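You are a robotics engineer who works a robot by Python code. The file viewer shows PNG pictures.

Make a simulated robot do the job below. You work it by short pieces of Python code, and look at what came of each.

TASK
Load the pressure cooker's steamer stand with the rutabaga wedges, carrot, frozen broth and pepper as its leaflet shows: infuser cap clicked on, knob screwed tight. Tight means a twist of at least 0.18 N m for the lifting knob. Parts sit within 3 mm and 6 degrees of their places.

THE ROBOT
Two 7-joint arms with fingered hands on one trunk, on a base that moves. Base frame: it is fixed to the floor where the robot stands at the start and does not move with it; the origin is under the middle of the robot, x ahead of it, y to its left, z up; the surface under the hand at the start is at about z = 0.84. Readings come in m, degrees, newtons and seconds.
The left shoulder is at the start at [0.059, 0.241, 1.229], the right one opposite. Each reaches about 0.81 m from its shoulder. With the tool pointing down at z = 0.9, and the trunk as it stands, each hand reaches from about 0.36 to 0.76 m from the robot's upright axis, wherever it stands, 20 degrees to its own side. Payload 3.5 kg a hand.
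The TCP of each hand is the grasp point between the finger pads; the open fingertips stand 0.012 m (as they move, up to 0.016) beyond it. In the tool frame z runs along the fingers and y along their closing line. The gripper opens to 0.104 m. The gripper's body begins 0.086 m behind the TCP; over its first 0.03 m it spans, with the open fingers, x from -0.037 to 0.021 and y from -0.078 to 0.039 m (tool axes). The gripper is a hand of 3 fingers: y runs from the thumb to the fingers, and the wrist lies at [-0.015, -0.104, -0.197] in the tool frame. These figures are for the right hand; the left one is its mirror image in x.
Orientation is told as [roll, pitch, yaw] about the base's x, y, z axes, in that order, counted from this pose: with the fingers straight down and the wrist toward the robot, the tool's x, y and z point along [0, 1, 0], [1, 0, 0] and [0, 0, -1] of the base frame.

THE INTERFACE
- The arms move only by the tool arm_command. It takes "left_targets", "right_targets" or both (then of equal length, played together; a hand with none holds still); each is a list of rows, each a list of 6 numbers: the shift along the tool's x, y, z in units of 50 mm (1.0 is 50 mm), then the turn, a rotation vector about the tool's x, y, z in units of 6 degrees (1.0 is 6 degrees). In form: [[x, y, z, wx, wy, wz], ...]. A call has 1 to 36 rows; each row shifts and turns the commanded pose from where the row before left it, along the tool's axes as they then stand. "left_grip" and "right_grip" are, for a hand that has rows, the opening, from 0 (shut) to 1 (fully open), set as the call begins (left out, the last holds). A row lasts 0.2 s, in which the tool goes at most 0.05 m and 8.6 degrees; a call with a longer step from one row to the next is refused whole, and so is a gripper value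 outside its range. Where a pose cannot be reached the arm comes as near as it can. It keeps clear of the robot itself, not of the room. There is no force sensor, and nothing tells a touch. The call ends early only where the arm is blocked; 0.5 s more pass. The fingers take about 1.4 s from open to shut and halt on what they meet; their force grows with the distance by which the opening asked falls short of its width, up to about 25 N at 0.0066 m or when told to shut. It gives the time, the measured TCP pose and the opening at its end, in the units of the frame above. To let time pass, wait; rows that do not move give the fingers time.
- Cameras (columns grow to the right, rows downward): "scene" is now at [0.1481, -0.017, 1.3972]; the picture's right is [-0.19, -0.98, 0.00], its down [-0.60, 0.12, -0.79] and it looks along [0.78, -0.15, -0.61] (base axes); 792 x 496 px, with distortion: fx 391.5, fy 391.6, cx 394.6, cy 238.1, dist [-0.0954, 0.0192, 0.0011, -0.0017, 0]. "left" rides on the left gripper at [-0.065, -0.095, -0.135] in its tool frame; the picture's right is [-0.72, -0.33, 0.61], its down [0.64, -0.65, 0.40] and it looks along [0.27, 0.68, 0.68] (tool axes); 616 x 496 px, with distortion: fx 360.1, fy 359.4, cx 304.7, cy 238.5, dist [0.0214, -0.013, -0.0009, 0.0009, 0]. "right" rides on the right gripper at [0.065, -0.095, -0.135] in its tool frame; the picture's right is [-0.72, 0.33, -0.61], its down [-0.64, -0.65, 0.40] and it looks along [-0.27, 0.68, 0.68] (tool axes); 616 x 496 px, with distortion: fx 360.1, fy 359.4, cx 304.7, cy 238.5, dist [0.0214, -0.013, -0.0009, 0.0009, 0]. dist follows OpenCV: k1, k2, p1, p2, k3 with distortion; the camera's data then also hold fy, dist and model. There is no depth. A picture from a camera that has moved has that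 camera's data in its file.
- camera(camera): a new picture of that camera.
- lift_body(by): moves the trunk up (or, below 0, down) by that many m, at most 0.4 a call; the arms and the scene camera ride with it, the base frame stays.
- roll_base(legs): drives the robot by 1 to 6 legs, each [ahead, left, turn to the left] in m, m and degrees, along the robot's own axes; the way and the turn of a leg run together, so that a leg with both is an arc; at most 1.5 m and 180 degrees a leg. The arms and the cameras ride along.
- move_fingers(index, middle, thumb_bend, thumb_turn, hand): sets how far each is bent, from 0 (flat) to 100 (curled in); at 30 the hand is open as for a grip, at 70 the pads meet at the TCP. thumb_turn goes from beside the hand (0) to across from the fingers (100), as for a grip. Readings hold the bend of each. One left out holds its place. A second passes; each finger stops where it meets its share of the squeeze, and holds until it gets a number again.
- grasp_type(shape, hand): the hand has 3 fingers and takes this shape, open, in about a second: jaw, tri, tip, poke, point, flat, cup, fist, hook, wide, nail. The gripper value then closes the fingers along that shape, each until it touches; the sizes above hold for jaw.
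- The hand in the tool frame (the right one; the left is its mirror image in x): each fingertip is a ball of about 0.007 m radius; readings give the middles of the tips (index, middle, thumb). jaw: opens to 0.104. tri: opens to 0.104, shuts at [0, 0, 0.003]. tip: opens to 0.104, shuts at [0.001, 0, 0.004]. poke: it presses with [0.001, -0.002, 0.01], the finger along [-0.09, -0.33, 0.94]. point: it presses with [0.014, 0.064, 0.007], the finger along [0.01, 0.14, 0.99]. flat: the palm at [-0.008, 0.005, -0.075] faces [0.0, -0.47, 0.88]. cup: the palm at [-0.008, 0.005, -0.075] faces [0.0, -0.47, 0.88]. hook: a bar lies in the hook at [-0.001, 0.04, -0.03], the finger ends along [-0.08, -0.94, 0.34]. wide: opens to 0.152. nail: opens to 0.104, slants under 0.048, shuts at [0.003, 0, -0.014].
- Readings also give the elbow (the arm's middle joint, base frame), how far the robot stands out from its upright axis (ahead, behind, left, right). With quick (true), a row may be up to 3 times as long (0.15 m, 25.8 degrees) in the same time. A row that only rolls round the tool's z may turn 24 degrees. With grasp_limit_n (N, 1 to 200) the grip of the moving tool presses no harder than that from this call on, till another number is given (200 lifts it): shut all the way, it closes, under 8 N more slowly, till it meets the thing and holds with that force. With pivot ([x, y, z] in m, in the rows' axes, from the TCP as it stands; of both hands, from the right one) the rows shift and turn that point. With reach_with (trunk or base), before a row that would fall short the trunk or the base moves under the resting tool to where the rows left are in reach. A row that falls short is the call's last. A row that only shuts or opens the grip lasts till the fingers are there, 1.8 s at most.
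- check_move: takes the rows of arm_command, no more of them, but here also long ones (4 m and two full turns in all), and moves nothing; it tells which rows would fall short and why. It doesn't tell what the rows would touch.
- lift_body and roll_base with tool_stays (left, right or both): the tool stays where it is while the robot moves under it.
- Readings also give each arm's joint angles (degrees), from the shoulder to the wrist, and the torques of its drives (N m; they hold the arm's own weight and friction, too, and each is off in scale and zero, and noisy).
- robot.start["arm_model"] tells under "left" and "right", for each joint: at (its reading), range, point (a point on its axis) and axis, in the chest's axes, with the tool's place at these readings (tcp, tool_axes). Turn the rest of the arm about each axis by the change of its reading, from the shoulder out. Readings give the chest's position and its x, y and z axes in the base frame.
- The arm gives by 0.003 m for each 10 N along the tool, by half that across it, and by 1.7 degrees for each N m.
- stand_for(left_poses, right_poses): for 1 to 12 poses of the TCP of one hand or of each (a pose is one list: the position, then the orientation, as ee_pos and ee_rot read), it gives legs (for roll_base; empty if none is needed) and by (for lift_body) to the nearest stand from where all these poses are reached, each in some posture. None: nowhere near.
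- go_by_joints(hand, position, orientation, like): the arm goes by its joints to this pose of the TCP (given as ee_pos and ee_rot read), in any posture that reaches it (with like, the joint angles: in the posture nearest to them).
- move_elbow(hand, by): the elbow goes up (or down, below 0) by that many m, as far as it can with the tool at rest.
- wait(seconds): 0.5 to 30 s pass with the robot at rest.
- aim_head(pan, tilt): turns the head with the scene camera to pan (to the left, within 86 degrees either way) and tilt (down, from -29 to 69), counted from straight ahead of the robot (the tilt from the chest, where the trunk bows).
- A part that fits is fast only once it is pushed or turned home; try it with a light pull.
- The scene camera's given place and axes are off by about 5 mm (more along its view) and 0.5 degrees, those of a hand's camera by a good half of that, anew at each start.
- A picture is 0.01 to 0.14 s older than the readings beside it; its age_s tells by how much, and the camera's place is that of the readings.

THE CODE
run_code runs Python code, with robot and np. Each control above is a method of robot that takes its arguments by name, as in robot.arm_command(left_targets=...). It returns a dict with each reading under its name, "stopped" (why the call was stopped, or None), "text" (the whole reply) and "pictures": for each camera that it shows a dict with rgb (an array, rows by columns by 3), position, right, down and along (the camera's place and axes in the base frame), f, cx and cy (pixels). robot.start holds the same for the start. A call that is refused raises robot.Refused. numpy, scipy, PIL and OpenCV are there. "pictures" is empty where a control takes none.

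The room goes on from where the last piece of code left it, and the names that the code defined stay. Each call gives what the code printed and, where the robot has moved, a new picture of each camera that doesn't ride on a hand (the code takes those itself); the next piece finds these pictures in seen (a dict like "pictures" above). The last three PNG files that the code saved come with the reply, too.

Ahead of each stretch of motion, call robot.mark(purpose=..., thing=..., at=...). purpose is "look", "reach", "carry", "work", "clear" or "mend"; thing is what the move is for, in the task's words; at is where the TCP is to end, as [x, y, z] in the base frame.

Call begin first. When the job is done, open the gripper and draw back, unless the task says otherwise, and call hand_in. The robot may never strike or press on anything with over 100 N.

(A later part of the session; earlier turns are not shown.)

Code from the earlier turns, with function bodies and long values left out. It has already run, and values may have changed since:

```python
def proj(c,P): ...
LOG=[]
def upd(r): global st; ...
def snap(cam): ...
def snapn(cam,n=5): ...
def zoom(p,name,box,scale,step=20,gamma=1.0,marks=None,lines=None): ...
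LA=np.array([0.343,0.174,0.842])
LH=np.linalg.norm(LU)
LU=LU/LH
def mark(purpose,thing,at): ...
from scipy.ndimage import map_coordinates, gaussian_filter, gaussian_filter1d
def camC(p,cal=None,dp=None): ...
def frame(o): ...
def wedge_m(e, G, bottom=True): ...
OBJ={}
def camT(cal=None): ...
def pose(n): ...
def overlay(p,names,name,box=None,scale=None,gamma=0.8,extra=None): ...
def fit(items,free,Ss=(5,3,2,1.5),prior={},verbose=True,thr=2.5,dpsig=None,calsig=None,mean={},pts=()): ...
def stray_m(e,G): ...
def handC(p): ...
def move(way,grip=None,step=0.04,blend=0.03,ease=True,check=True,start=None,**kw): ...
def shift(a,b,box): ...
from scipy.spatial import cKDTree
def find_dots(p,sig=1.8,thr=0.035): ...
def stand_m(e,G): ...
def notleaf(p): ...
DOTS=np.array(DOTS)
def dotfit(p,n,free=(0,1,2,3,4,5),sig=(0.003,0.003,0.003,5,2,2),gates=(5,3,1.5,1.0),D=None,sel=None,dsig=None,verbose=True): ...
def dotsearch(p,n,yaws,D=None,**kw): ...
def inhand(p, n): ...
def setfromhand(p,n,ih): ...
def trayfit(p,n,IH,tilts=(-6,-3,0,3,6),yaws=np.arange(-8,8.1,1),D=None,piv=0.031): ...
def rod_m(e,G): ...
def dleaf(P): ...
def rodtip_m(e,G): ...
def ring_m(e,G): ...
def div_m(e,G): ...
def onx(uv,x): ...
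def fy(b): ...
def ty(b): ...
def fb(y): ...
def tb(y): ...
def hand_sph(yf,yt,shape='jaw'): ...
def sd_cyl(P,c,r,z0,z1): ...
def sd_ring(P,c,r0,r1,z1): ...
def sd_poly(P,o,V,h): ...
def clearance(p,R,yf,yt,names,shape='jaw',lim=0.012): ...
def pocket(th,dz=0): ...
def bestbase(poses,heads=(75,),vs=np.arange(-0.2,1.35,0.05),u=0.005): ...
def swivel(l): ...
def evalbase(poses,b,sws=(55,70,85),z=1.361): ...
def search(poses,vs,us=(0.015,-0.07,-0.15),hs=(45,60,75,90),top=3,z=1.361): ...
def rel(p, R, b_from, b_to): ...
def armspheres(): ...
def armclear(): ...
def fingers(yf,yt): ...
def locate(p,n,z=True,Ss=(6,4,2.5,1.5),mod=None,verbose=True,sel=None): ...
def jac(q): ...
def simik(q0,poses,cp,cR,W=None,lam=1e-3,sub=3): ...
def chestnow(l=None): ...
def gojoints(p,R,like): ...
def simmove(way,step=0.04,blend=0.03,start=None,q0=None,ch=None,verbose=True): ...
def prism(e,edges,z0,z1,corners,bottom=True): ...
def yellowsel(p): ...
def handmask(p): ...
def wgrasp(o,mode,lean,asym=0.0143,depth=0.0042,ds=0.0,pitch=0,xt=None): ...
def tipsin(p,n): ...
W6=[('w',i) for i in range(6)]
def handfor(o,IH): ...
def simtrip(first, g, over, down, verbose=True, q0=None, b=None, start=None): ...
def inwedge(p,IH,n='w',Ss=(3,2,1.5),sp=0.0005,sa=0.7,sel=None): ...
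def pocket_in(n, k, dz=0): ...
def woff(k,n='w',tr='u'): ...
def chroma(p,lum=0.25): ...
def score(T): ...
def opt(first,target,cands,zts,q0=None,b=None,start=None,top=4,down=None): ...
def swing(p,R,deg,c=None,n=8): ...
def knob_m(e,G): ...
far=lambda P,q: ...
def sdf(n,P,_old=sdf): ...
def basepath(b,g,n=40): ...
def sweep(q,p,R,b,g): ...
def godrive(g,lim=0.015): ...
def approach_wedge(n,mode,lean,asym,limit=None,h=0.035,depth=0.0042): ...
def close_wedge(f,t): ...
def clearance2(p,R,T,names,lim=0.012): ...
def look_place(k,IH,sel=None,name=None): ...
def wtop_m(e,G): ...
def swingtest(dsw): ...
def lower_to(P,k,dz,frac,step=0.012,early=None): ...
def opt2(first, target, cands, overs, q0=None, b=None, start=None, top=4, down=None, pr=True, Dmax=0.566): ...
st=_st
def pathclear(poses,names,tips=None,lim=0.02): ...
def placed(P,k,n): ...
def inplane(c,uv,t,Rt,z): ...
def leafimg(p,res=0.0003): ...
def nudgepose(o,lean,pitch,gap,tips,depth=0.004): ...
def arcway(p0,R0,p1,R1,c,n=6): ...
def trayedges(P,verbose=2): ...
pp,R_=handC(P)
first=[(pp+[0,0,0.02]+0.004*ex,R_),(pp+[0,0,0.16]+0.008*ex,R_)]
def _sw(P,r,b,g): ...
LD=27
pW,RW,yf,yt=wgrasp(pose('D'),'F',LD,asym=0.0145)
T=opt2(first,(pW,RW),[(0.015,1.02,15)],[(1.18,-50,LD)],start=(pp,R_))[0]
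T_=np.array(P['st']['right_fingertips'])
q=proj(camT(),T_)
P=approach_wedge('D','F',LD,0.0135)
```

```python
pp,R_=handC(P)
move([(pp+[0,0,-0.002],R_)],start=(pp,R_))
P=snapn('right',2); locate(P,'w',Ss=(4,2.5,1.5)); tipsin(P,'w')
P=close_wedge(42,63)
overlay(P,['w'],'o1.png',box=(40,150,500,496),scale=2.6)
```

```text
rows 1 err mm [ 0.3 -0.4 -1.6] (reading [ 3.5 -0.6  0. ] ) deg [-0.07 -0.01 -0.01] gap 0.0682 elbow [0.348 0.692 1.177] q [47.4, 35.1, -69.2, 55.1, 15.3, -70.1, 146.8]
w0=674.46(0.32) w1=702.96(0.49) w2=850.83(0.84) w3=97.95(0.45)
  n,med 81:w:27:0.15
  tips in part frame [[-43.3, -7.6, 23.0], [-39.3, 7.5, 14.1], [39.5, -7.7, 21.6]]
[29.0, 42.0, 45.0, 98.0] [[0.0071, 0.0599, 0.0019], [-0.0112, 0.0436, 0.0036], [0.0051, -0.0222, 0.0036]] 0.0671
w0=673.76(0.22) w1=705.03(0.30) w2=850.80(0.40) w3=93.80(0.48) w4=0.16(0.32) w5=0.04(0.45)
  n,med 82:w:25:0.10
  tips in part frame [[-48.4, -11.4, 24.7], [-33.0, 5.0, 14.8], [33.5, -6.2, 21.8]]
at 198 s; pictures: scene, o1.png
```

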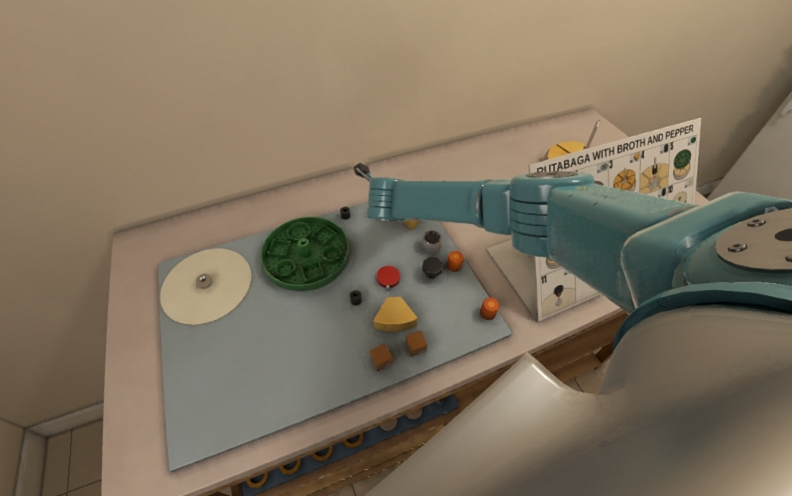

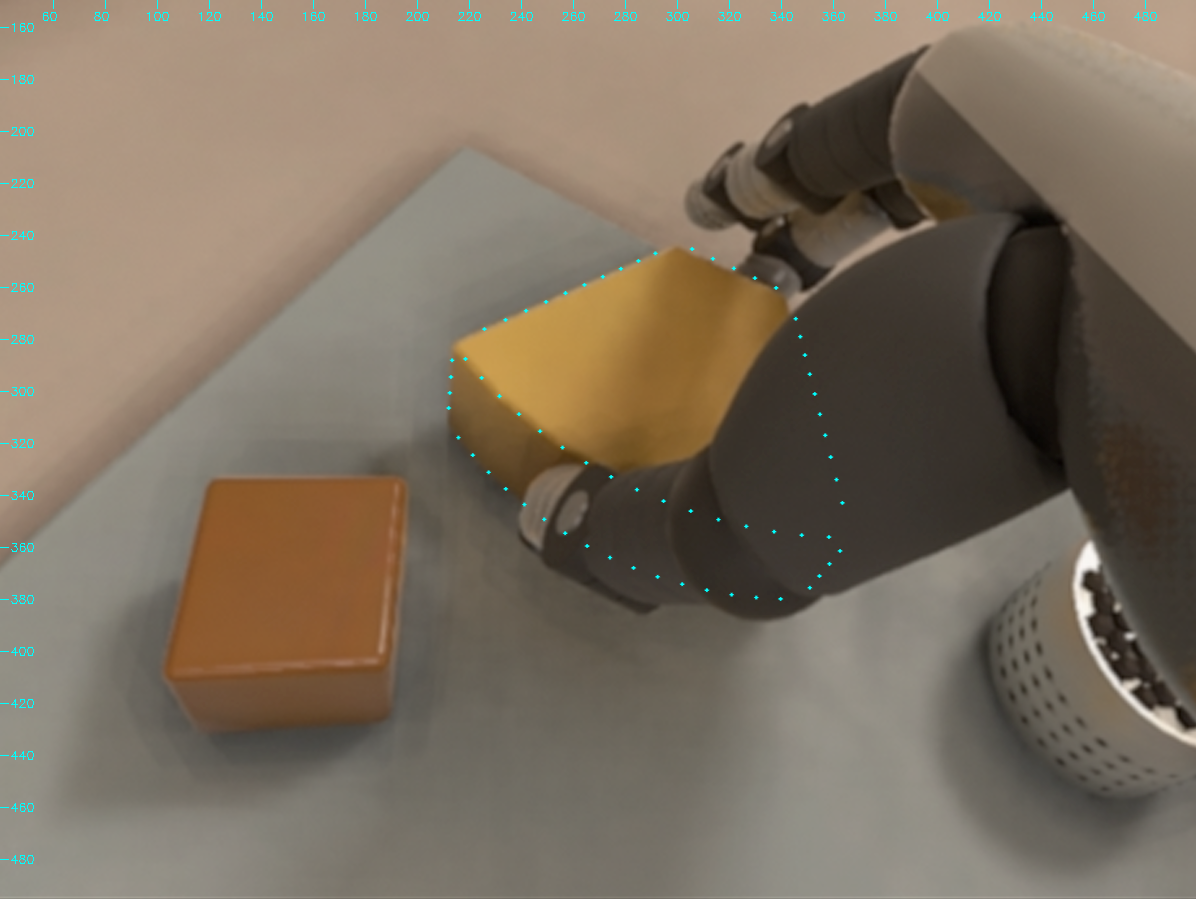

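```python
last=None
for l in LOG:
    if 'right_bend' not in l: continue
    k=(tuple(l['right_bend']),l['right_shape'])
    if k!=last: print(l['time'],l['right_shape'],l['right_bend'],(np.array(l['right_fingertips'])*1000).round(1).tolist(),l['right_finger_gap'])
    last=k
print(st['text'][-600:])
zoom(P,'z1.png',(280,150,470,330),6,gamma=0.6)
```

```text
3.6 jaw [30.0, 30.0, 30.0, 97.0] [[6.3, 58.1, 3.3], [-11.0, 59.3, 4.0], [0.5, -59.8, 2.6]] 0.1037
15.8 jaw [48.0, 48.0, 49.0, 100.0] [[5.4, 34.7, 4.0], [-11.4, 34.7, 3.9], [-1.5, -35.9, 2.5]] 0.0555
17.9 jaw [55.0, 55.0, 56.0, 100.0] [[5.5, 26.2, 4.2], [-11.3, 26.4, 4.3], [0.7, -27.7, 2.8]] 0.038
19.6 jaw [70.0, 65.0, 64.0, 100.0] [[6.9, 7.2, 2.7], [-12.2, 14.1, 4.1], [1.1, -14.0, 2.6]] 0.011
20.9 jaw [70.0, 71.0, 70.0, 100.0] [[7.3, 5.2, 2.9], [-11.0, 4.1, 4.2], [0.4, -7.1, 4.3]] 0.0
21.8 tip [33.0, 92.0, 33.0, 98.0] [[0.8, 55.9, 3.5], [-9.3, -4.2, -45.7], [0.0, -50.9, 4.1]] 0.0945
23.4 tip [55.0, 93.0, 52.0, 100.0] [[1.2, 25.8, 4.5], [-8.7, -3.8, -47.1], [0.0, -28.2, 3.3]] 0.0415
24.5 tip [58.0, 93.0, 60.0, 100.0] [[0.9, 21.5, 5.1], [-7.6, -3.7, -47.6], [-0.2, -22.4, 3.7]] 0.0254
26.3 tip [63.0, 97.0, 64.0, 100.0] [[1.2, 15.1, 3.5], [-7.6, -4.0, -52.4], [-0.3, -15.9, 3.0]] 0.0146
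27.8 tip [63.0, 100.0, 64.0, 100.0] [[1.2, 15.1, 3.5], [-8.7, -3.0, -59.0], [-0.3, -15.9, 3.0]] 0.0145
28.9 tip [64.0, 100.0, 64.0, 100.0] [[0.8, 14.2, 4.6], [-8.7, -3.0, -59.0], [1.1, -16.4, 2.9]] 0.0147
49.5 tip [48.0, 93.0, 48.0, 100.0] [[0.3, 35.3, 4.5], [-9.3, -2.6, -46.8], [0.9, -36.5, 2.9]] 0.0575
52.2 tip [48.0, 93.0, 47.0, 100.0] [[0.3, 35.3, 4.5], [-9.3, -2.6, -46.8], [0.9, -36.5, 2.9]] 0.0579
53.1 jaw [31.0, 35.0, 30.0, 97.0] [[5.5, 57.5, 2.8], [-10.4, 52.9, 3.9], [-0.5, -59.3, 2.0]] 0.1006
57.9 jaw [30.0, 30.0, 32.0, 97.0] [[5.5, 57.5, 2.8], [-11.0, 58.3, 3.6], [-0.2, -60.0, 2.2]] 0.1016
59.1 fingers [37.0, 51.0, 33.0, 97.0] [[6.8, 45.9, 6.0], [-11.2, 31.5, 3.7], [0.0, -57.0, 2.3]] 0.0887
60.7 fingers [36.0, 54.0, 33.0, 97.0] [[6.9, 47.7, 5.9], [-10.6, 27.5, 4.9], [0.0, -57.0, 2.3]] 0.0906
65.8 fingers [40.0, 54.0, 33.0, 97.0] [[5.7, 43.3, 5.6], [-10.6, 27.5, 4.9], [0.0, -57.0, 2.3]] 0.0856
67.1 jaw [56.0, 56.0, 56.0, 100.0] [[5.6, 26.0, 2.9], [-11.5, 25.5, 4.0], [0.2, -25.6, 2.5]] 0.0386
68.0 fingers [54.0, 54.0, 34.0, 100.0] [[5.6, 27.4, 4.3], [-11.2, 27.7, 2.6], [-5.3, -53.6, 3.2]] 0.0668
70.5 fingers [67.0, 66.0, 39.0, 100.0] [[5.7, 11.8, 2.4], [-10.4, 11.7, 3.1], [-2.4, -52.4, 1.9]] 0.0503
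73.1 fingers [66.0, 66.0, 39.0, 100.0] [[6.9, 13.2, 3.0], [-9.9, 12.5, 3.1], [-1.5, -51.7, 3.5]] 0.0502
82.3 fingers [59.0, 59.0, 32.0, 100.0] [[6.2, 20.9, 4.2], [-11.2, 20.7, 4.1], [-5.4, -53.4, 3.4]] 0.0611
85.0 fingers [59.0, 59.0, 35.0, 100.0] [[6.2, 20.9, 4.2], [-11.2, 20.7, 4.1], [-3.9, -54.5, 2.1]] 0.0628
86.0 fingers [55.0, 55.0, 35.0, 100.0] [[6.1, 26.4, 4.2], [-11.2, 26.7, 3.8], [-4.5, -54.9, 2.4]] 0.0677
96.1 fingers [61.0, 61.0, 44.0, 100.0] [[6.8, 17.5, 4.4], [-10.3, 18.2, 4.4], [-1.2, -47.0, 3.1]] 0.0497
98.4 fingers [62.0, 62.0, 43.0, 100.0] [[5.9, 17.9, 3.7], [-11.2, 17.0, 4.3], [-1.2, -47.0, 3.1]] 0.0496
113.9 fingers [56.0, 56.0, 38.0, 100.0] [[6.1, 25.4, 4.0], [-11.5, 24.2, 4.0], [-3.3, -52.2, 2.3]] 0.0621
117.0 fingers [56.0, 56.0, 35.0, 100.0] [[6.1, 25.4, 4.0], [-11.5, 24.2, 4.0], [-3.6, -50.2, 3.9]] 0.0608
125.1 fingers [56.0, 56.0, 39.0, 100.0] [[6.1, 25.4, 4.0], [-11.5, 24.2, 4.0], [-3.4, -50.0, 2.8]] 0.0607
126.7 fingers [61.0, 62.0, 37.0, 99.0] [[6.2, 17.0, 5.1], [-11.4, 15.8, 4.5], [-1.5, -49.2, 3.6]] 0.0513
129.9 fingers [61.0, 63.0, 36.0, 99.0] [[6.2, 17.0, 5.1], [-11.1, 17.1, 4.1], [-1.5, -49.2, 3.6]] 0.0512
144.3 fingers [61.0, 63.0, 36.0, 100.0] [[6.2, 17.0, 5.1], [-11.1, 17.1, 4.1], [-1.5, -49.2, 3.6]] 0.0513
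146.0 fingers [56.0, 56.0, 37.0, 100.0] [[5.6, 24.1, 3.8], [-11.3, 25.3, 4.1], [-3.4, -51.1, 3.1]] 0.0613
149.6 fingers [56.0, 56.0, 38.0, 100.0] [[6.7, 25.4, 4.1], [-11.5, 25.1, 4.2], [-2.0, -50.9, 3.3]] 0.0616
156.4 fingers [55.0, 55.0, 35.0, 100.0] [[6.3, 25.7, 4.3], [-11.0, 25.5, 3.9], [-1.8, -52.6, 3.0]] 0.0652
158.9 fingers [55.0, 55.0, 35.0, 99.0] [[6.3, 25.7, 4.3], [-11.0, 25.5, 3.9], [-1.8, -52.6, 3.0]] 0.0652
161.9 fingers [62.0, 62.0, 44.0, 99.0] [[4.8, 16.8, 4.7], [-10.9, 16.7, 3.5], [-0.1, -47.4, 3.1]] 0.0499
163.3 fingers [62.0, 62.0, 43.0, 99.0] [[4.2, 16.7, 4.4], [-10.9, 16.7, 3.5], [-1.2, -47.9, 3.2]] 0.0496
165.9 fingers [62.0, 62.0, 43.0, 100.0] [[4.2, 16.7, 4.4], [-10.9, 16.7, 3.5], [-1.2, -47.9, 3.2]] 0.0496
177.5 fingers [56.0, 56.0, 37.0, 100.0] [[4.6, 24.6, 5.0], [-11.2, 24.8, 4.1], [-2.7, -52.1, 2.7]] 0.0617
181.3 fingers [56.0, 56.0, 37.0, 99.0] [[5.0, 25.6, 4.1], [-10.8, 26.1, 3.8], [-1.4, -50.8, 2.8]] 0.0617
183.7 fingers [61.0, 61.0, 37.0, 99.0] [[6.7, 18.3, 3.9], [-10.5, 18.7, 4.2], [-1.4, -50.8, 2.8]] 0.0558
187.0 jaw [35.0, 35.0, 34.0, 98.0] [[5.9, 52.6, 4.1], [-11.2, 52.8, 3.4], [0.6, -54.3, 2.7]] 0.0925
193.1 fingers [33.0, 34.0, 46.0, 98.0] [[5.9, 54.8, 4.8], [-11.3, 52.9, 4.3], [3.7, -27.0, 3.6]] 0.0668
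195.2 fingers [32.0, 34.0, 48.0, 98.0] [[5.8, 55.1, 3.4], [-11.3, 52.9, 4.3], [4.2, -26.2, 3.6]] 0.0669
196.5 fingers [31.0, 34.0, 48.0, 98.0] [[6.2, 56.6, 3.2], [-11.3, 52.9, 4.3], [4.2, -26.2, 3.6]] 0.0682
198.0 fingers [29.0, 42.0, 45.0, 98.0] [[7.1, 59.9, 1.9], [-11.2, 43.6, 3.6], [5.1, -22.2, 3.6]] 0.0671
ngers
right_bend: [29.0, 42.0, 45.0, 98.0]
right_fingertips: [[0.0071, 0.0599, 0.0019], [-0.0112, 0.0436, 0.0036], [0.0051, -0.0222, 0.0036]]
right_joint angles: [47.4, 35.1, -69.2, 55.1, 15.3, -70.1, 146.8]
right_joint torques: [10.57, 3.44, 3.12, 0.97, -0.7, -0.2, 0.04]
right_elbow: [0.5657, 0.5251, 1.1767]
trunk travel left (down, up): [-0.45, 0.304]
robot x, y, heading: [0.3776, 0.9349, -5.1]
stands out: [0.578, 0.24, 0.559, 0.525]
chest position: [0.3907, 0.9338, 1.3563]
chest axes: [[0.9951, -0.0908, -0.039], [0.0908, 0.9959, 0.0], [0.0388, -0.0036, 0.9992]]
head pan, tilt: [-37.9, 50.0]
at 198 s; pictures: z1.png
```

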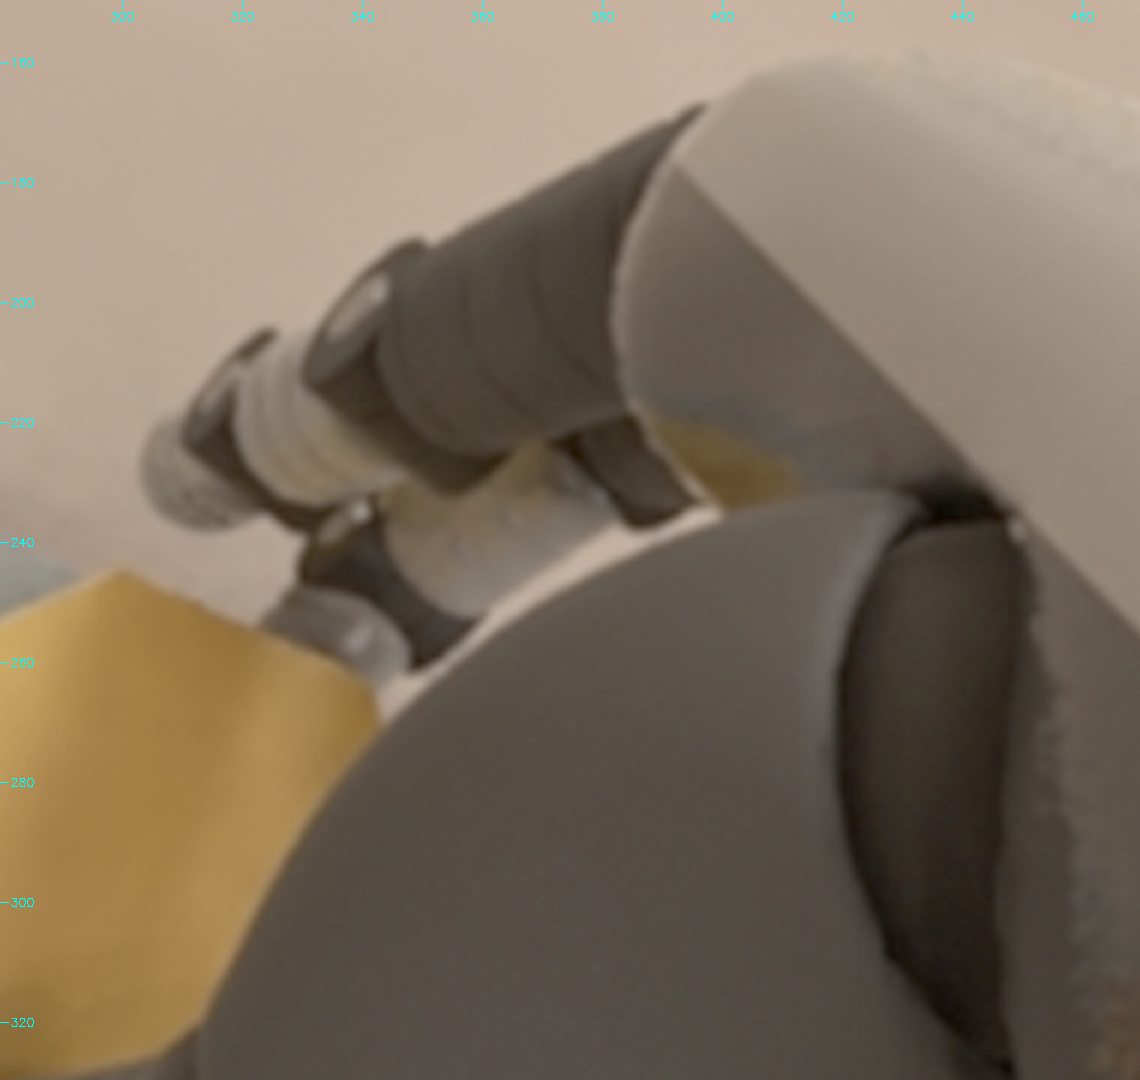

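```python
upd(robot.arm_command(right_targets=[[0,0,0,0,0,0]],grasp_limit_n=25))
print(st['right_bend'],st['right_fingertips'])
upd(robot.move_fingers(index=43,hand='right')); print(st['right_bend'],st['right_fingertips'],st['right_finger_gap'])
P=snapn('right',3); z=OBJ['w'][2]
fit([(P,'w')],W6,Ss=(7,4,2.5,1.5),prior={('w',2):0.0004,('w',4):0.5,('w',5):0.5},mean={('w',2):z}); tipsin(P,'w')
overlay(P,['w'],'o1.png',box=(140,150,470,400),scale=3.6)
```

```text
[29.0, 41.0, 45.0, 98.0] [[0.0071, 0.0599, 0.0019], [-0.0112, 0.0436, 0.0036], [0.0051, -0.0222, 0.0036]]
[39.0, 43.0, 55.0, 98.0] [[0.0062, 0.0489, 0.0037], [-0.0093, 0.0417, 0.0037], [0.0052, -0.023, 0.0033]] 0.0553
w0=674.56(0.22) w1=705.92(0.29) w2=850.76(0.40) w3=95.35(0.48) w4=-0.21(0.32) w5=0.09(0.46)
  n,med 83:w:25:0.13
  tips in part frame [[-38.5, -8.9, 22.5], [-31.6, 5.1, 15.5], [33.4, -6.1, 22.5]]
at 199 s; pictures: scene, o1.png
```

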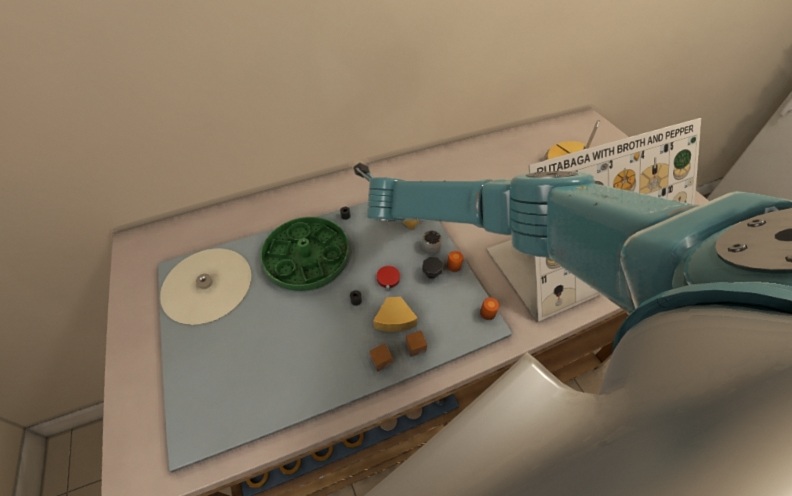

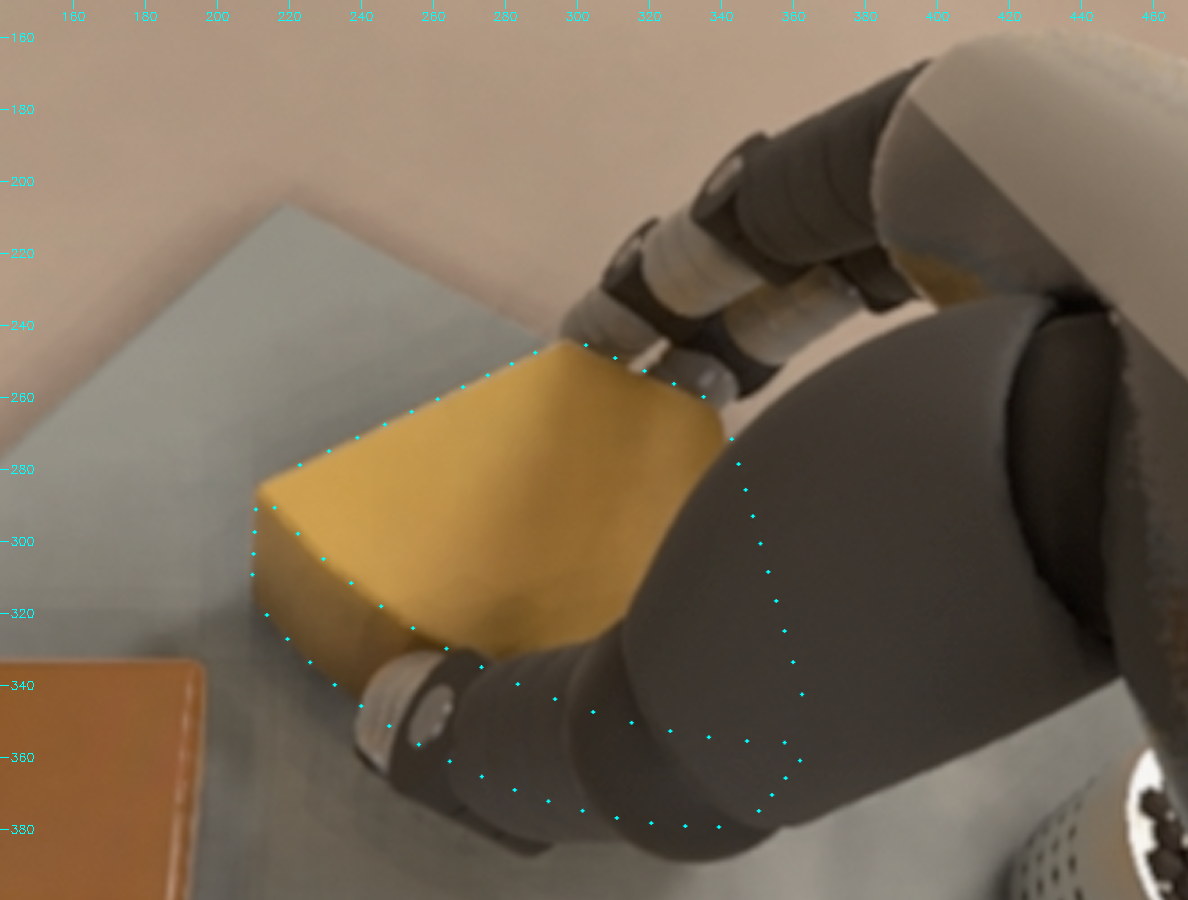

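```python
upd(robot.move_fingers(index=46,hand='right')); print(st['right_bend'],st['right_fingertips'],st['right_finger_gap'])
P=snapn('right',3); z=OBJ['w'][2]
fit([(P,'w')],W6,Ss=(7,4,2.5,1.5),prior={('w',2):0.0004,('w',4):0.5,('w',5):0.5},mean={('w',2):z}); tipsin(P,'w')
overlay(P,['w'],'o1.png',box=(140,150,470,400),scale=3.6)
```

```text
[42.0, 41.0, 60.0, 99.0] [[0.0067, 0.0429, 0.004], [-0.0121, 0.0455, 0.004], [0.0044, -0.0223, 0.0043]] 0.0507
w0=674.56(0.22) w1=705.13(0.29) w2=850.71(0.40) w3=97.05(0.48) w4=-0.53(0.31) w5=0.16(0.45)
  n,med 84:w:25:0.09
  tips in part frame [[-32.1, -8.5, 22.5], [-34.5, 8.3, 14.0], [33.1, -7.0, 21.6]]
at 200 s; pictures: scene, o1.png
```

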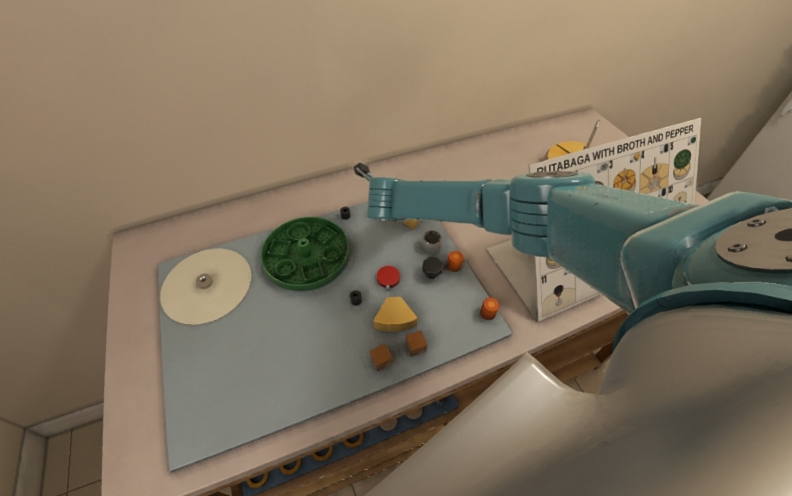

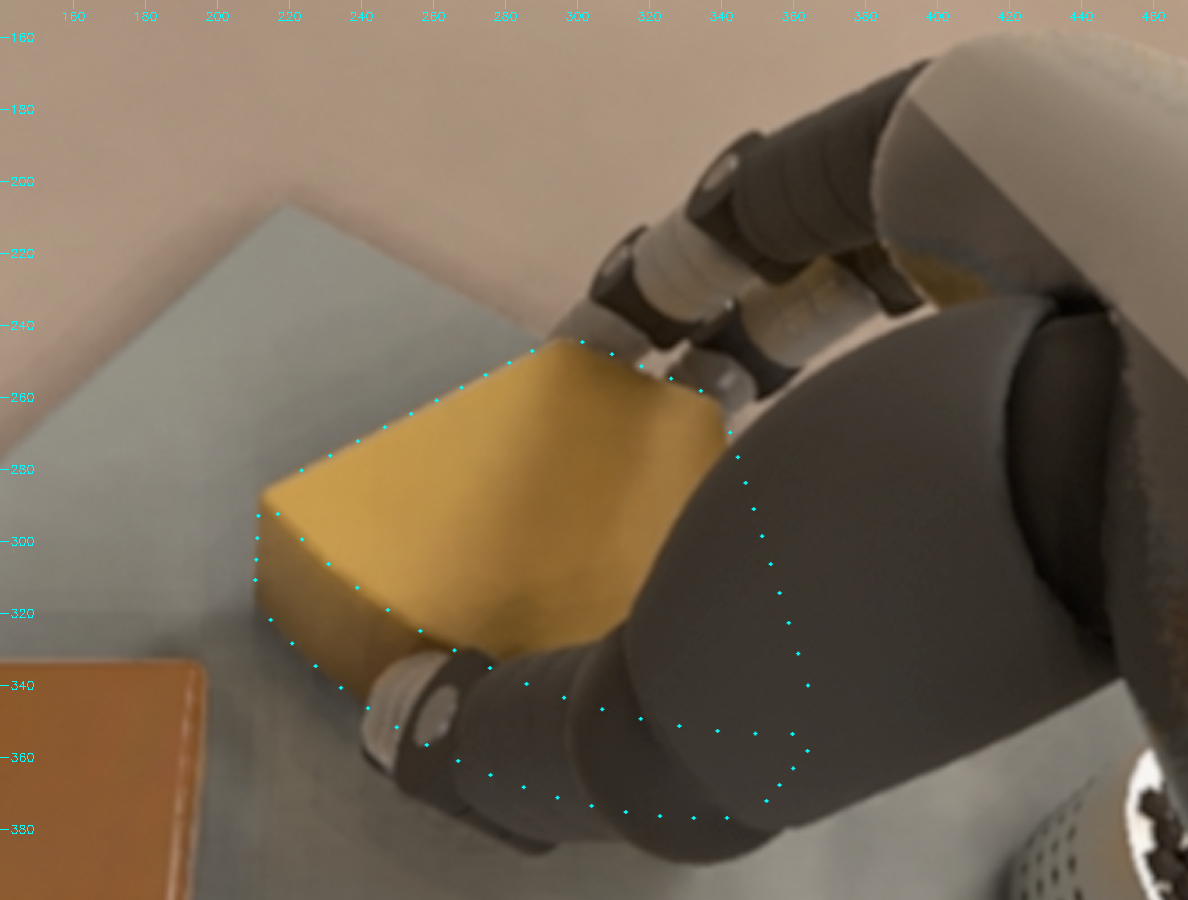

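```python
PD0=P; IH=inhand(P,'w'); print(IH)
pp,R_=handC(P); pP,RP=handfor(pocket_in('tray',-5,0.005),IH)
mark('carry','rutabaga wedge',pP)
move([(pp+[0,0,0.04],R_)],step=0.02,start=(pp,R_))
P=snapn('right',2); PD1=P
setfromhand(P,'w',IH)
fit([(P,'w',wedge_m)],W6,Ss=(4,2,1.5),prior={('w',0):0.001,('w',1):0.001,('w',2):0.0006,('w',3):1.5,('w',4):1,('w',5):1},verbose=2)
print((inhand(P,'w')[0]-IH[0])*1000); IH=inhand(P,'w'); print(st['right_bend'],st['right_fingertips'])
overlay(P,['w'],'o1.png',box=(140,150,470,400),scale=3.6)
HELD=[0.045]
pp,R_=handC(P); pP,RP=handfor(pocket_in('tray',-5,0.005),IH)
o2=opt2([(pp+[0,0,0.07],R_)],(pP,RP),[(0.015,v,h) for v in(-0.15,-0.1,-0.05,0.0) for h in(40,47,55)],[(1.18,None,0),(1.18,20,LD,0.03,-0.02)],start=(pp,R_),down=[(pP+[0,0,0.16],RP),(pP,RP)],top=8)
```

```text
(array([-0.0114,  0.011 ,  0.0203]), array([[-0.0086, -0.8912,  0.4535],
       [-1.    ,  0.0061, -0.0069],
       [ 0.0034, -0.4535, -0.8912]]))
rows 4 err mm [ 2.1 -1.2 -0.4] (reading [ 5.6 -3.  -0.2] ) deg [-0.1  -0.05 -0.07] gap 0.0504 elbow [0.35  0.672 1.19 ] q [48.5, 39.7, -67.2, 64.4, 16.8, -76.2, 144.7]
w0=676.12(0.33) w1=704.31(0.34) w2=890.08(0.56) w3=96.48(0.48) w4=-0.68(0.39) w5=-0.52(0.81)
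[-0.5212 -0.5076  0.0058]
[42.0, 41.0, 60.0, 99.0] [[0.0067, 0.0429, 0.004], [-0.0121, 0.0455, 0.004], [0.0032, -0.0233, 0.0041]]
0.71 g [ 0.015 -0.05  47.   ] over (1.18, 20, 27, 0.03, -0.02) m 27 leaf 0.028 wall 0.170 rod 0.126 err 0.0000 q2 58 dq 11 q [ 49.  36. -70.  54.  82. -22.  19.]
0.71 g [ 0.015  0.    40.   ] over (1.18, 20, 27, 0.03, -0.02) m 27 leaf 0.028 wall 0.177 rod 0.126 err 0.0000 q2 57 dq 12 q [ 49.  33. -68.  53.  87. -25.   9.]
0.71 g [ 0.015 -0.1   55.   ] over (1.18, 20, 27, 0.03, -0.02) m 27 leaf 0.028 wall 0.166 rod 0.127 err 0.0000 q2 61 dq 10 q [ 49.  41. -71.  55.  76. -19.  30.]
0.71 g [ 0.015  0.    47.   ] over (1.18, 20, 27, 0.03, -0.02) m 27 leaf 0.028 wall 0.196 rod 0.127 err 0.0000 q2 66 dq 11 q [ 46.  46. -72.  64.  82. -19.  22.]
0.70 g [ 0.015 -0.05  55.   ] over (1.18, 20, 27, 0.03, -0.02) m 27 leaf 0.028 wall 0.198 rod 0.127 err 0.0000 q2 71 dq 10 q [ 46.  50. -74.  66.  73. -16.  37.]
0.70 g [ 0.015 -0.05  47.   ] over (1.18, None, 0) m 27 leaf 0.028 wall 0.178 rod 0.132 err 0.0000 q2 60 dq 9 q [ 49.  37. -70.  54.  82. -22.  19.]
0.70 g [ 0.015 -0.1   55.   ] over (1.18, None, 0) m 27 leaf 0.028 wall 0.167 rod 0.133 err 0.0000 q2 62 dq 10 q [ 49.  41. -71.  55.  77. -19.  30.]
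0.70 g [ 0.015  0.    40.   ] over (1.18, None, 0) m 27 leaf 0.028 wall 0.189 rod 0.132 err 0.0000 q2 59 dq 9 q [ 49.  33. -69.  53.  87. -25.   9.]
at 202 s; pictures: scene, o1.png
```

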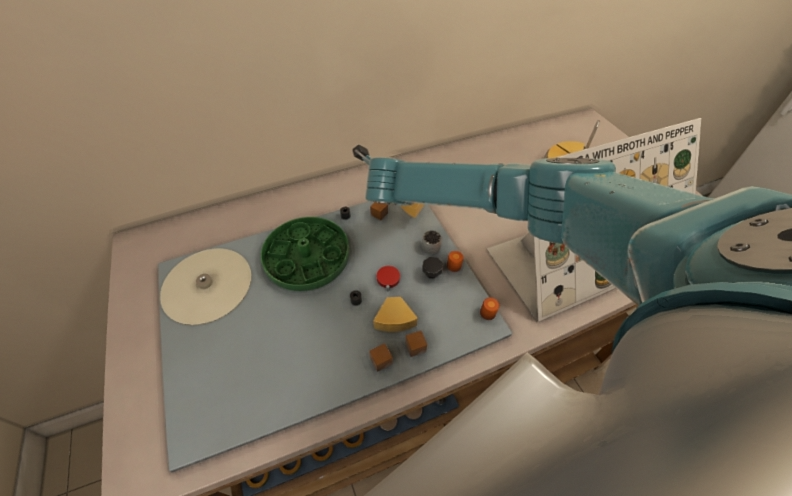

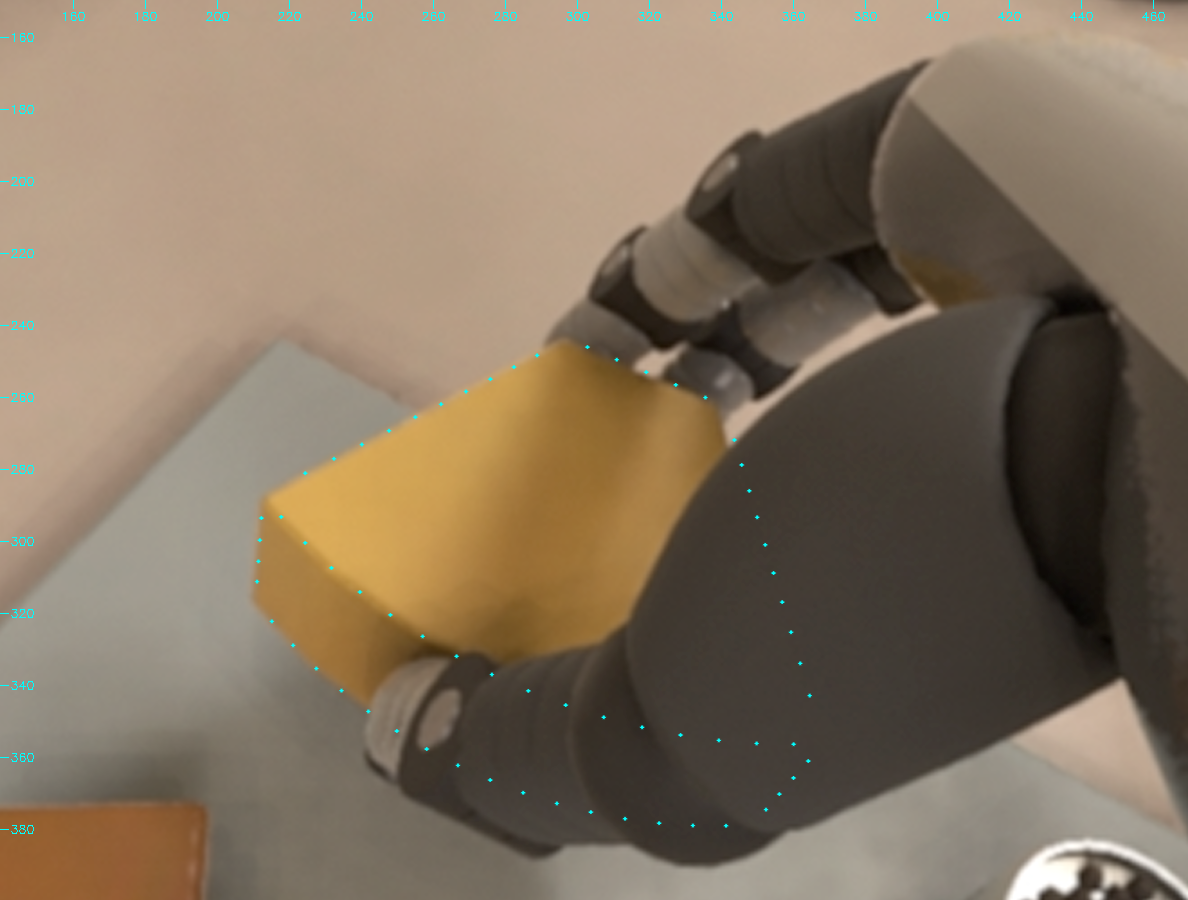

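```python
T=[t for t in o2 if t['g']==[0.015,-0.05,47] and t['zt'][1] is None][0]
move(T['way'],step=0.04,blend=0.05,start=(pp,R_))
godrive(T['g'])
P=snapn('right',2); setfromhand(P,'w',IH)
pP,RP=handfor(pocket_in('tray',-5,0.0055),IH)
a=simmove([(pP+[0,0,0.16],RP),(pP,RP)],step=0.035); print(pathclear(a['poses'],['rod','hub','B','ring','rim'])); print(st['right_bend'],st['right_fingertips'])
overlay(P,['w','tray'],'o1.png',box=(0,100,616,496),scale=1.8)
```

```text
rows 17 err mm [ 4.1 -1.2  2.8] (reading [3.8 0.2 3.2] ) deg [ 0.51 -0.45  0.21] gap 0.0504 elbow [0.368 0.615 1.306] q [73.8, 53.8, -63.6, 88.2, 74.6, -56.4, 45.7]
sweep clearance leaf, wall, rod [0.071 0.174 0.134]
base [ 0.    -0.023 47.9  ]
sim q [ 47.  41. -67.  56.  88. -23.  12.] err 0.0001 margin 53 (j4) leaf 0.028 wall 0.234 q2max 56 dq 8 elb [ 0.45 -0.15  1.19]
[(3.3, ('index', 'B')), (4.7, ('index', 'hub')), (6.1, ('middle', 'hub')), (7.0, ('middle', 'ring')), (8.2, ('index', 'rod')), (8.5, ('thumb', 'rim')), (13.1, ('middle', 'rod')), (14.5, ('index', 'ring')), (18.0, ('middle', 'B'))]
[43.0, 41.0, 60.0, 99.0] [[0.0067, 0.0429, 0.004], [-0.0121, 0.0455, 0.004], [0.0032, -0.0233, 0.0041]]
at 211 s; pictures: scene, o1.png
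```

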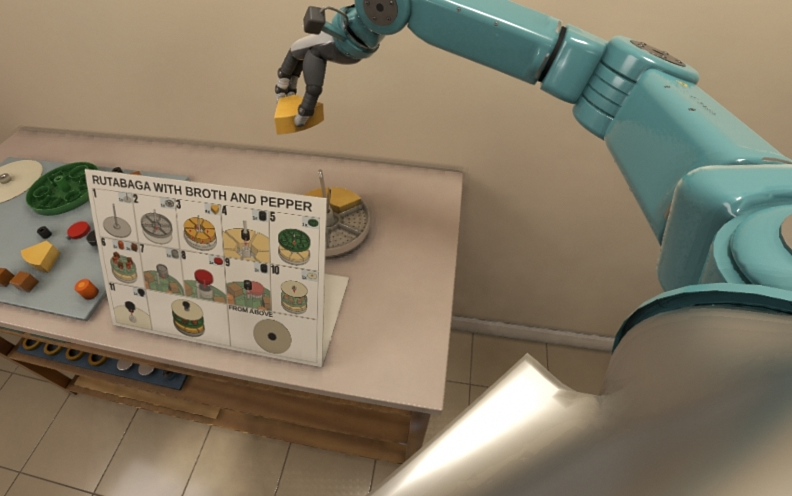

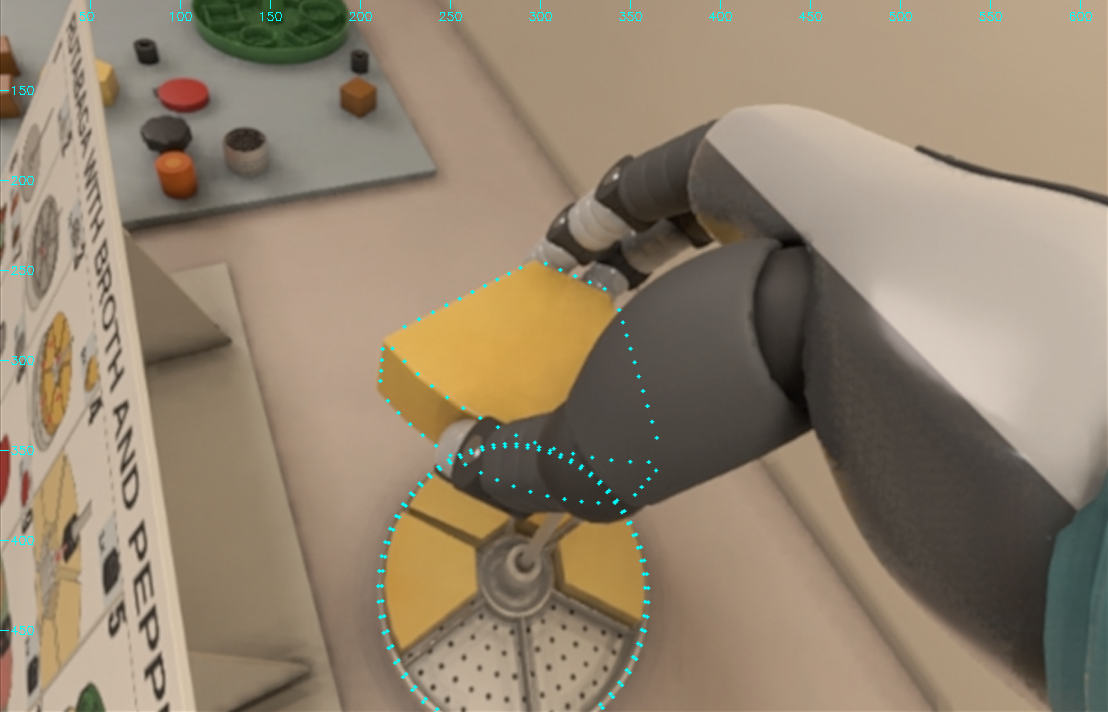

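```python
PD2=P; OBJ['u']=list(OBJ['tray']); dotfit(P,'u',sig=(0.003,0.003,0.002,3,1,1))
c=camC(P); print(c['position'], pP+RP@np.array([0.068,-0.102,-0.142]))
E_=LA+LU*LH+np.array([[0,t,0] for t in np.linspace(0,0.42,15)])
zoom(P,'z1.png',(0,60,400,496),2.4,marks=proj(c,E_))
```

```text
dots 86 u 50 of 270 med 0.09 [654.89 244.95 858.88] [128.76   0.09   0.27] sd [0.28 0.08 0.94 0.1  0.59 0.55]
[0.522  0.1692 1.3346] [0.5303 0.1328 1.0492]
at 211 s; pictures: z1.png
```

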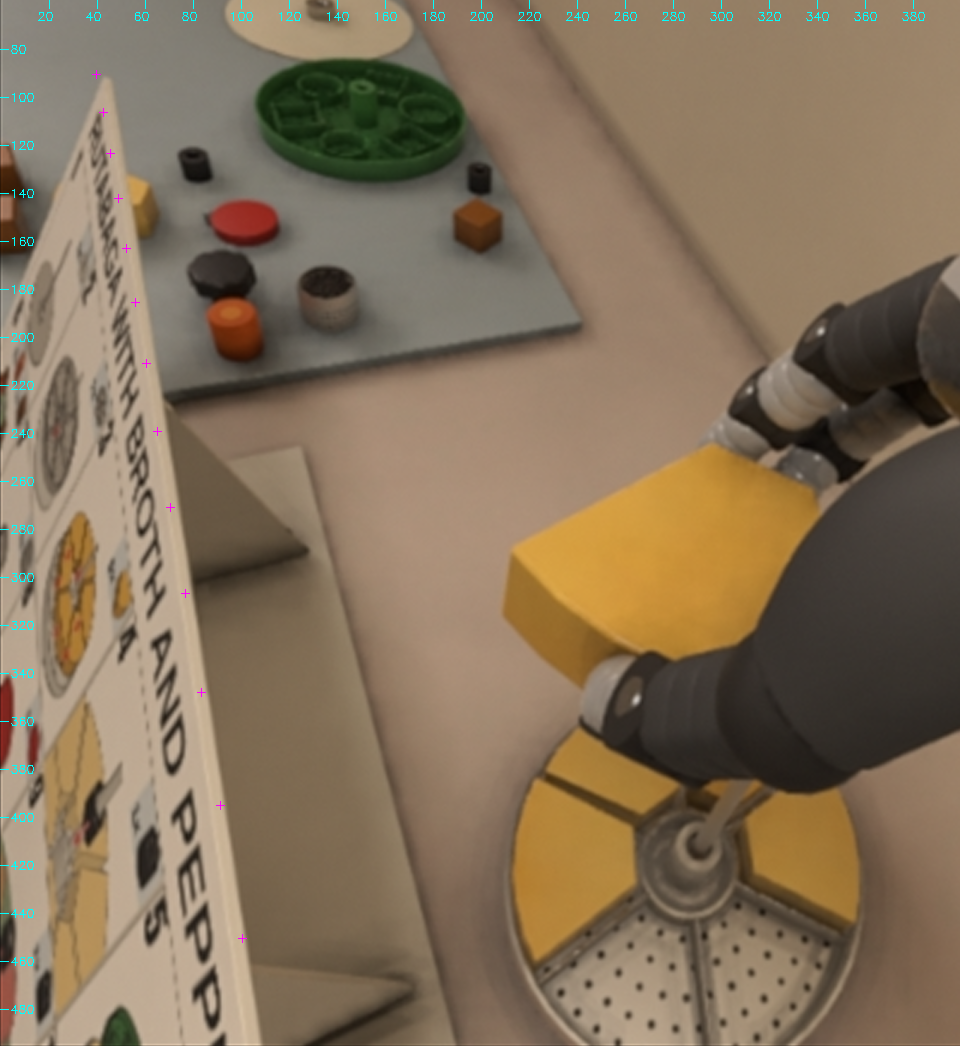

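```python
OBJ['tray']=[0.6549,0.2449,0.8588,128.8,0,0]
pP,RP=handfor(pocket_in('tray',-5,0.0055),IH); ex=RP[:,1]*[1,1,0]
move([(pP+[0,0,0.17]-0.008*ex,RP),(pP+[0,0,0.04]-0.003*ex,RP)],step=0.035,start=handC(P))
def look_place(k,IH,sel=None,name=None,box=(100,150,480,496)):
    P=snapn('right',2); dotfit(P,'u',sig=(0.002,0.002,0.0012,2,1.0,1.0)); setfromhand(P,'w',IH)
    fit([(P,'w',wedge_m,sel)],W6,Ss=(3,2,1.5),prior={('w',0):0.0008,('w',1):0.0008,('w',2):0.0005,('w',3):1.5,('w',4):0.7,('w',5):0.7},verbose=2)
    print('  in-hand change',((inhand(P,'w')[0]-IH[0])*1000).round(1)); e,r=woff(k)
    if name: overlay(P,['w','u',('u',div_m),('u',ring_m)],name,box=box,scale=3)
    return P,e,r
P,e,r=look_place(-5,IH,name='o1.png')
```

```text
rows 9 err mm [-1.8 -1.1 -2. ] (reading [-3.  -0.1 -0.3] ) deg [ 0.13 -0.03  0.05] gap 0.0505 elbow [ 0.464 -0.169  1.211] q [49.4, 47.1, -69.0, 67.9, 75.6, -25.1, 29.3]
dots 87 u 2 of 32 med 0.09 [654.72 243.84 858.69] [128.98   0.23   0.12] sd [0.66 1.26 1.15 0.92 0.97 0.94]
w0=608.09(0.21) w1=204.97(0.33) w2=905.38(0.47) w3=-138.20(0.45) w4=0.19(0.60) w5=-0.01(0.38)
  in-hand change [ 0.3 -0.   0.1]
  in pocket -5: radial, tangential, height mm [ 4.1 -1.7 43.7] deg [0.1 0.1 0.6]
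at 213 s; pictures: scene, o1.png
```

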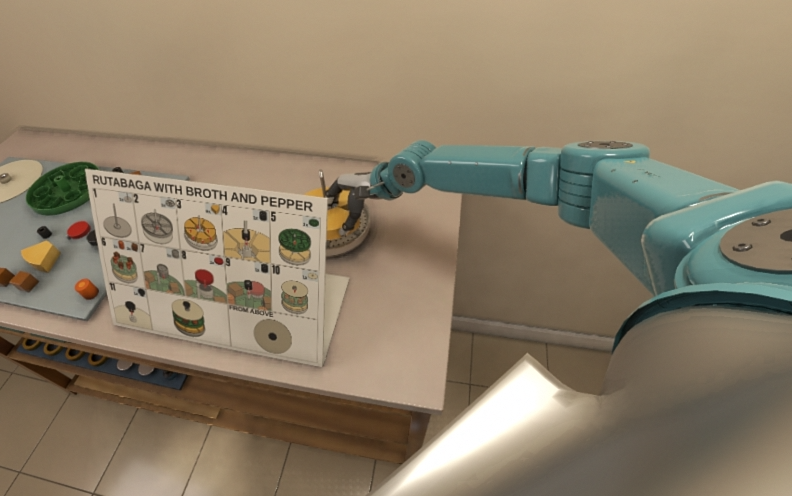

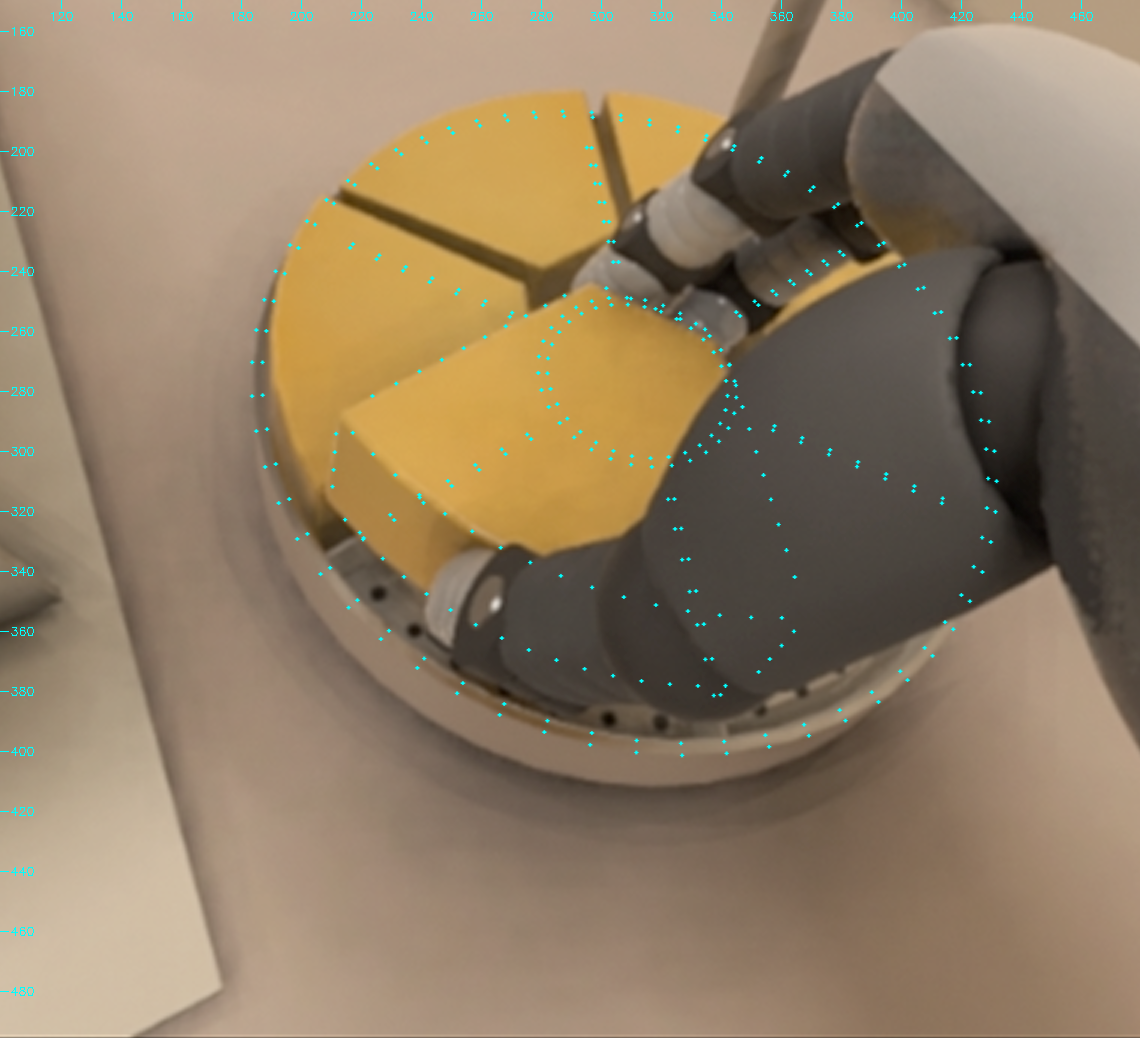

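```python
def refine_dots(p,uv,sig=1.6):
    g=np.log(p['rgb'].astype(np.float32).mean(2)+8); D=gaussian_filter(g,sig)-gaussian_filter(g,sig*1.7); out=[]
    for x,y in uv:
        x,y=int(round(x)),int(round(y)); w=D[y-2:y+3,x-2:x+3]; j,i=np.unravel_index(w.argmin(),w.shape); x+=i-2; y+=j-2
        out.append([x-(D[y,x+1]-D[y,x-1])/2/(D[y,x+1]-2*D[y,x]+D[y,x-1]),y-(D[y+1,x]-D[y-1,x])/2/(D[y+1,x]-2*D[y,x]+D[y-1,x])])
    return np.array(out)
def traynear(P,uv,sel,tilt=0.4):
    c=camC(P); d=refine_dots(P,uv); t,R=frame(pose('u')); dd,i=cKDTree(proj(c,DOTS@R.T+t)).query(d); print('dot dist',dd.round(1))
    fit([(P,'u',stray_m,sel)],[('u',i_) for i_ in range(6)],Ss=(3,2,1.5),prior={('u',0):0.002,('u',1):0.002,('u',2):0.001,('u',3):1.5,('u',4):tilt,('u',5):tilt},mean={('u',4):0,('u',5):0,('u',2):0.8588},pts=[(P,'u',DOTS[j],q,0.4) for j,q in zip(i,d)])
near=lambda P_,q:(q[:,1]>300-(q[:,0]<200)*50)&(q[:,0]<415)
traynear(P,[(225.5,347.5),(237.5,360),(302.5,389.5),(319.7,390.5)],near)
woff(-5)
for n,k in (('B',0),('A',-1)):
    OBJ[n]=list(pocket_in('u',k)); fit([(P,n,wtop_m,lambda P_,q:(q[:,1]<290-(q[:,0]-205)*0.5))],[(n,0),(n,1),(n,3)],Ss=(4,3,2,1.5),verbose=False); woff(k,n)
overlay(P,['w','u',('u',div_m),('A',wtop_m),('B',wtop_m)],'o1.png',box=(150,160,450,430),scale=4)
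```

```text
dot dist [0.1 0.1 0.4 1. ]
u0=655.12(0.19) u1=243.22(0.34) u2=858.33(0.67) u3=128.39(0.21) u4=0.01(0.37) u5=0.18(0.32)
  n,med 87:u:21:0.37
  pts [[0.1, -0.2], [0.0, -0.2], [-0.1, 0.1], [0.3, -0.1]]
  in pocket -5: radial, tangential, height mm [ 4.2 -1.7 43.9] deg [-0.   0.3  1.2]
  in pocket 0: radial, tangential, height mm [ 1.9 -1.6 -0. ] deg [ 0.  0. -1.]
  in pocket -1: radial, tangential, height mm [ 0.5  0.7 -0. ] deg [-0.   0.   1.9]
at 213 s; pictures: o1.png
```

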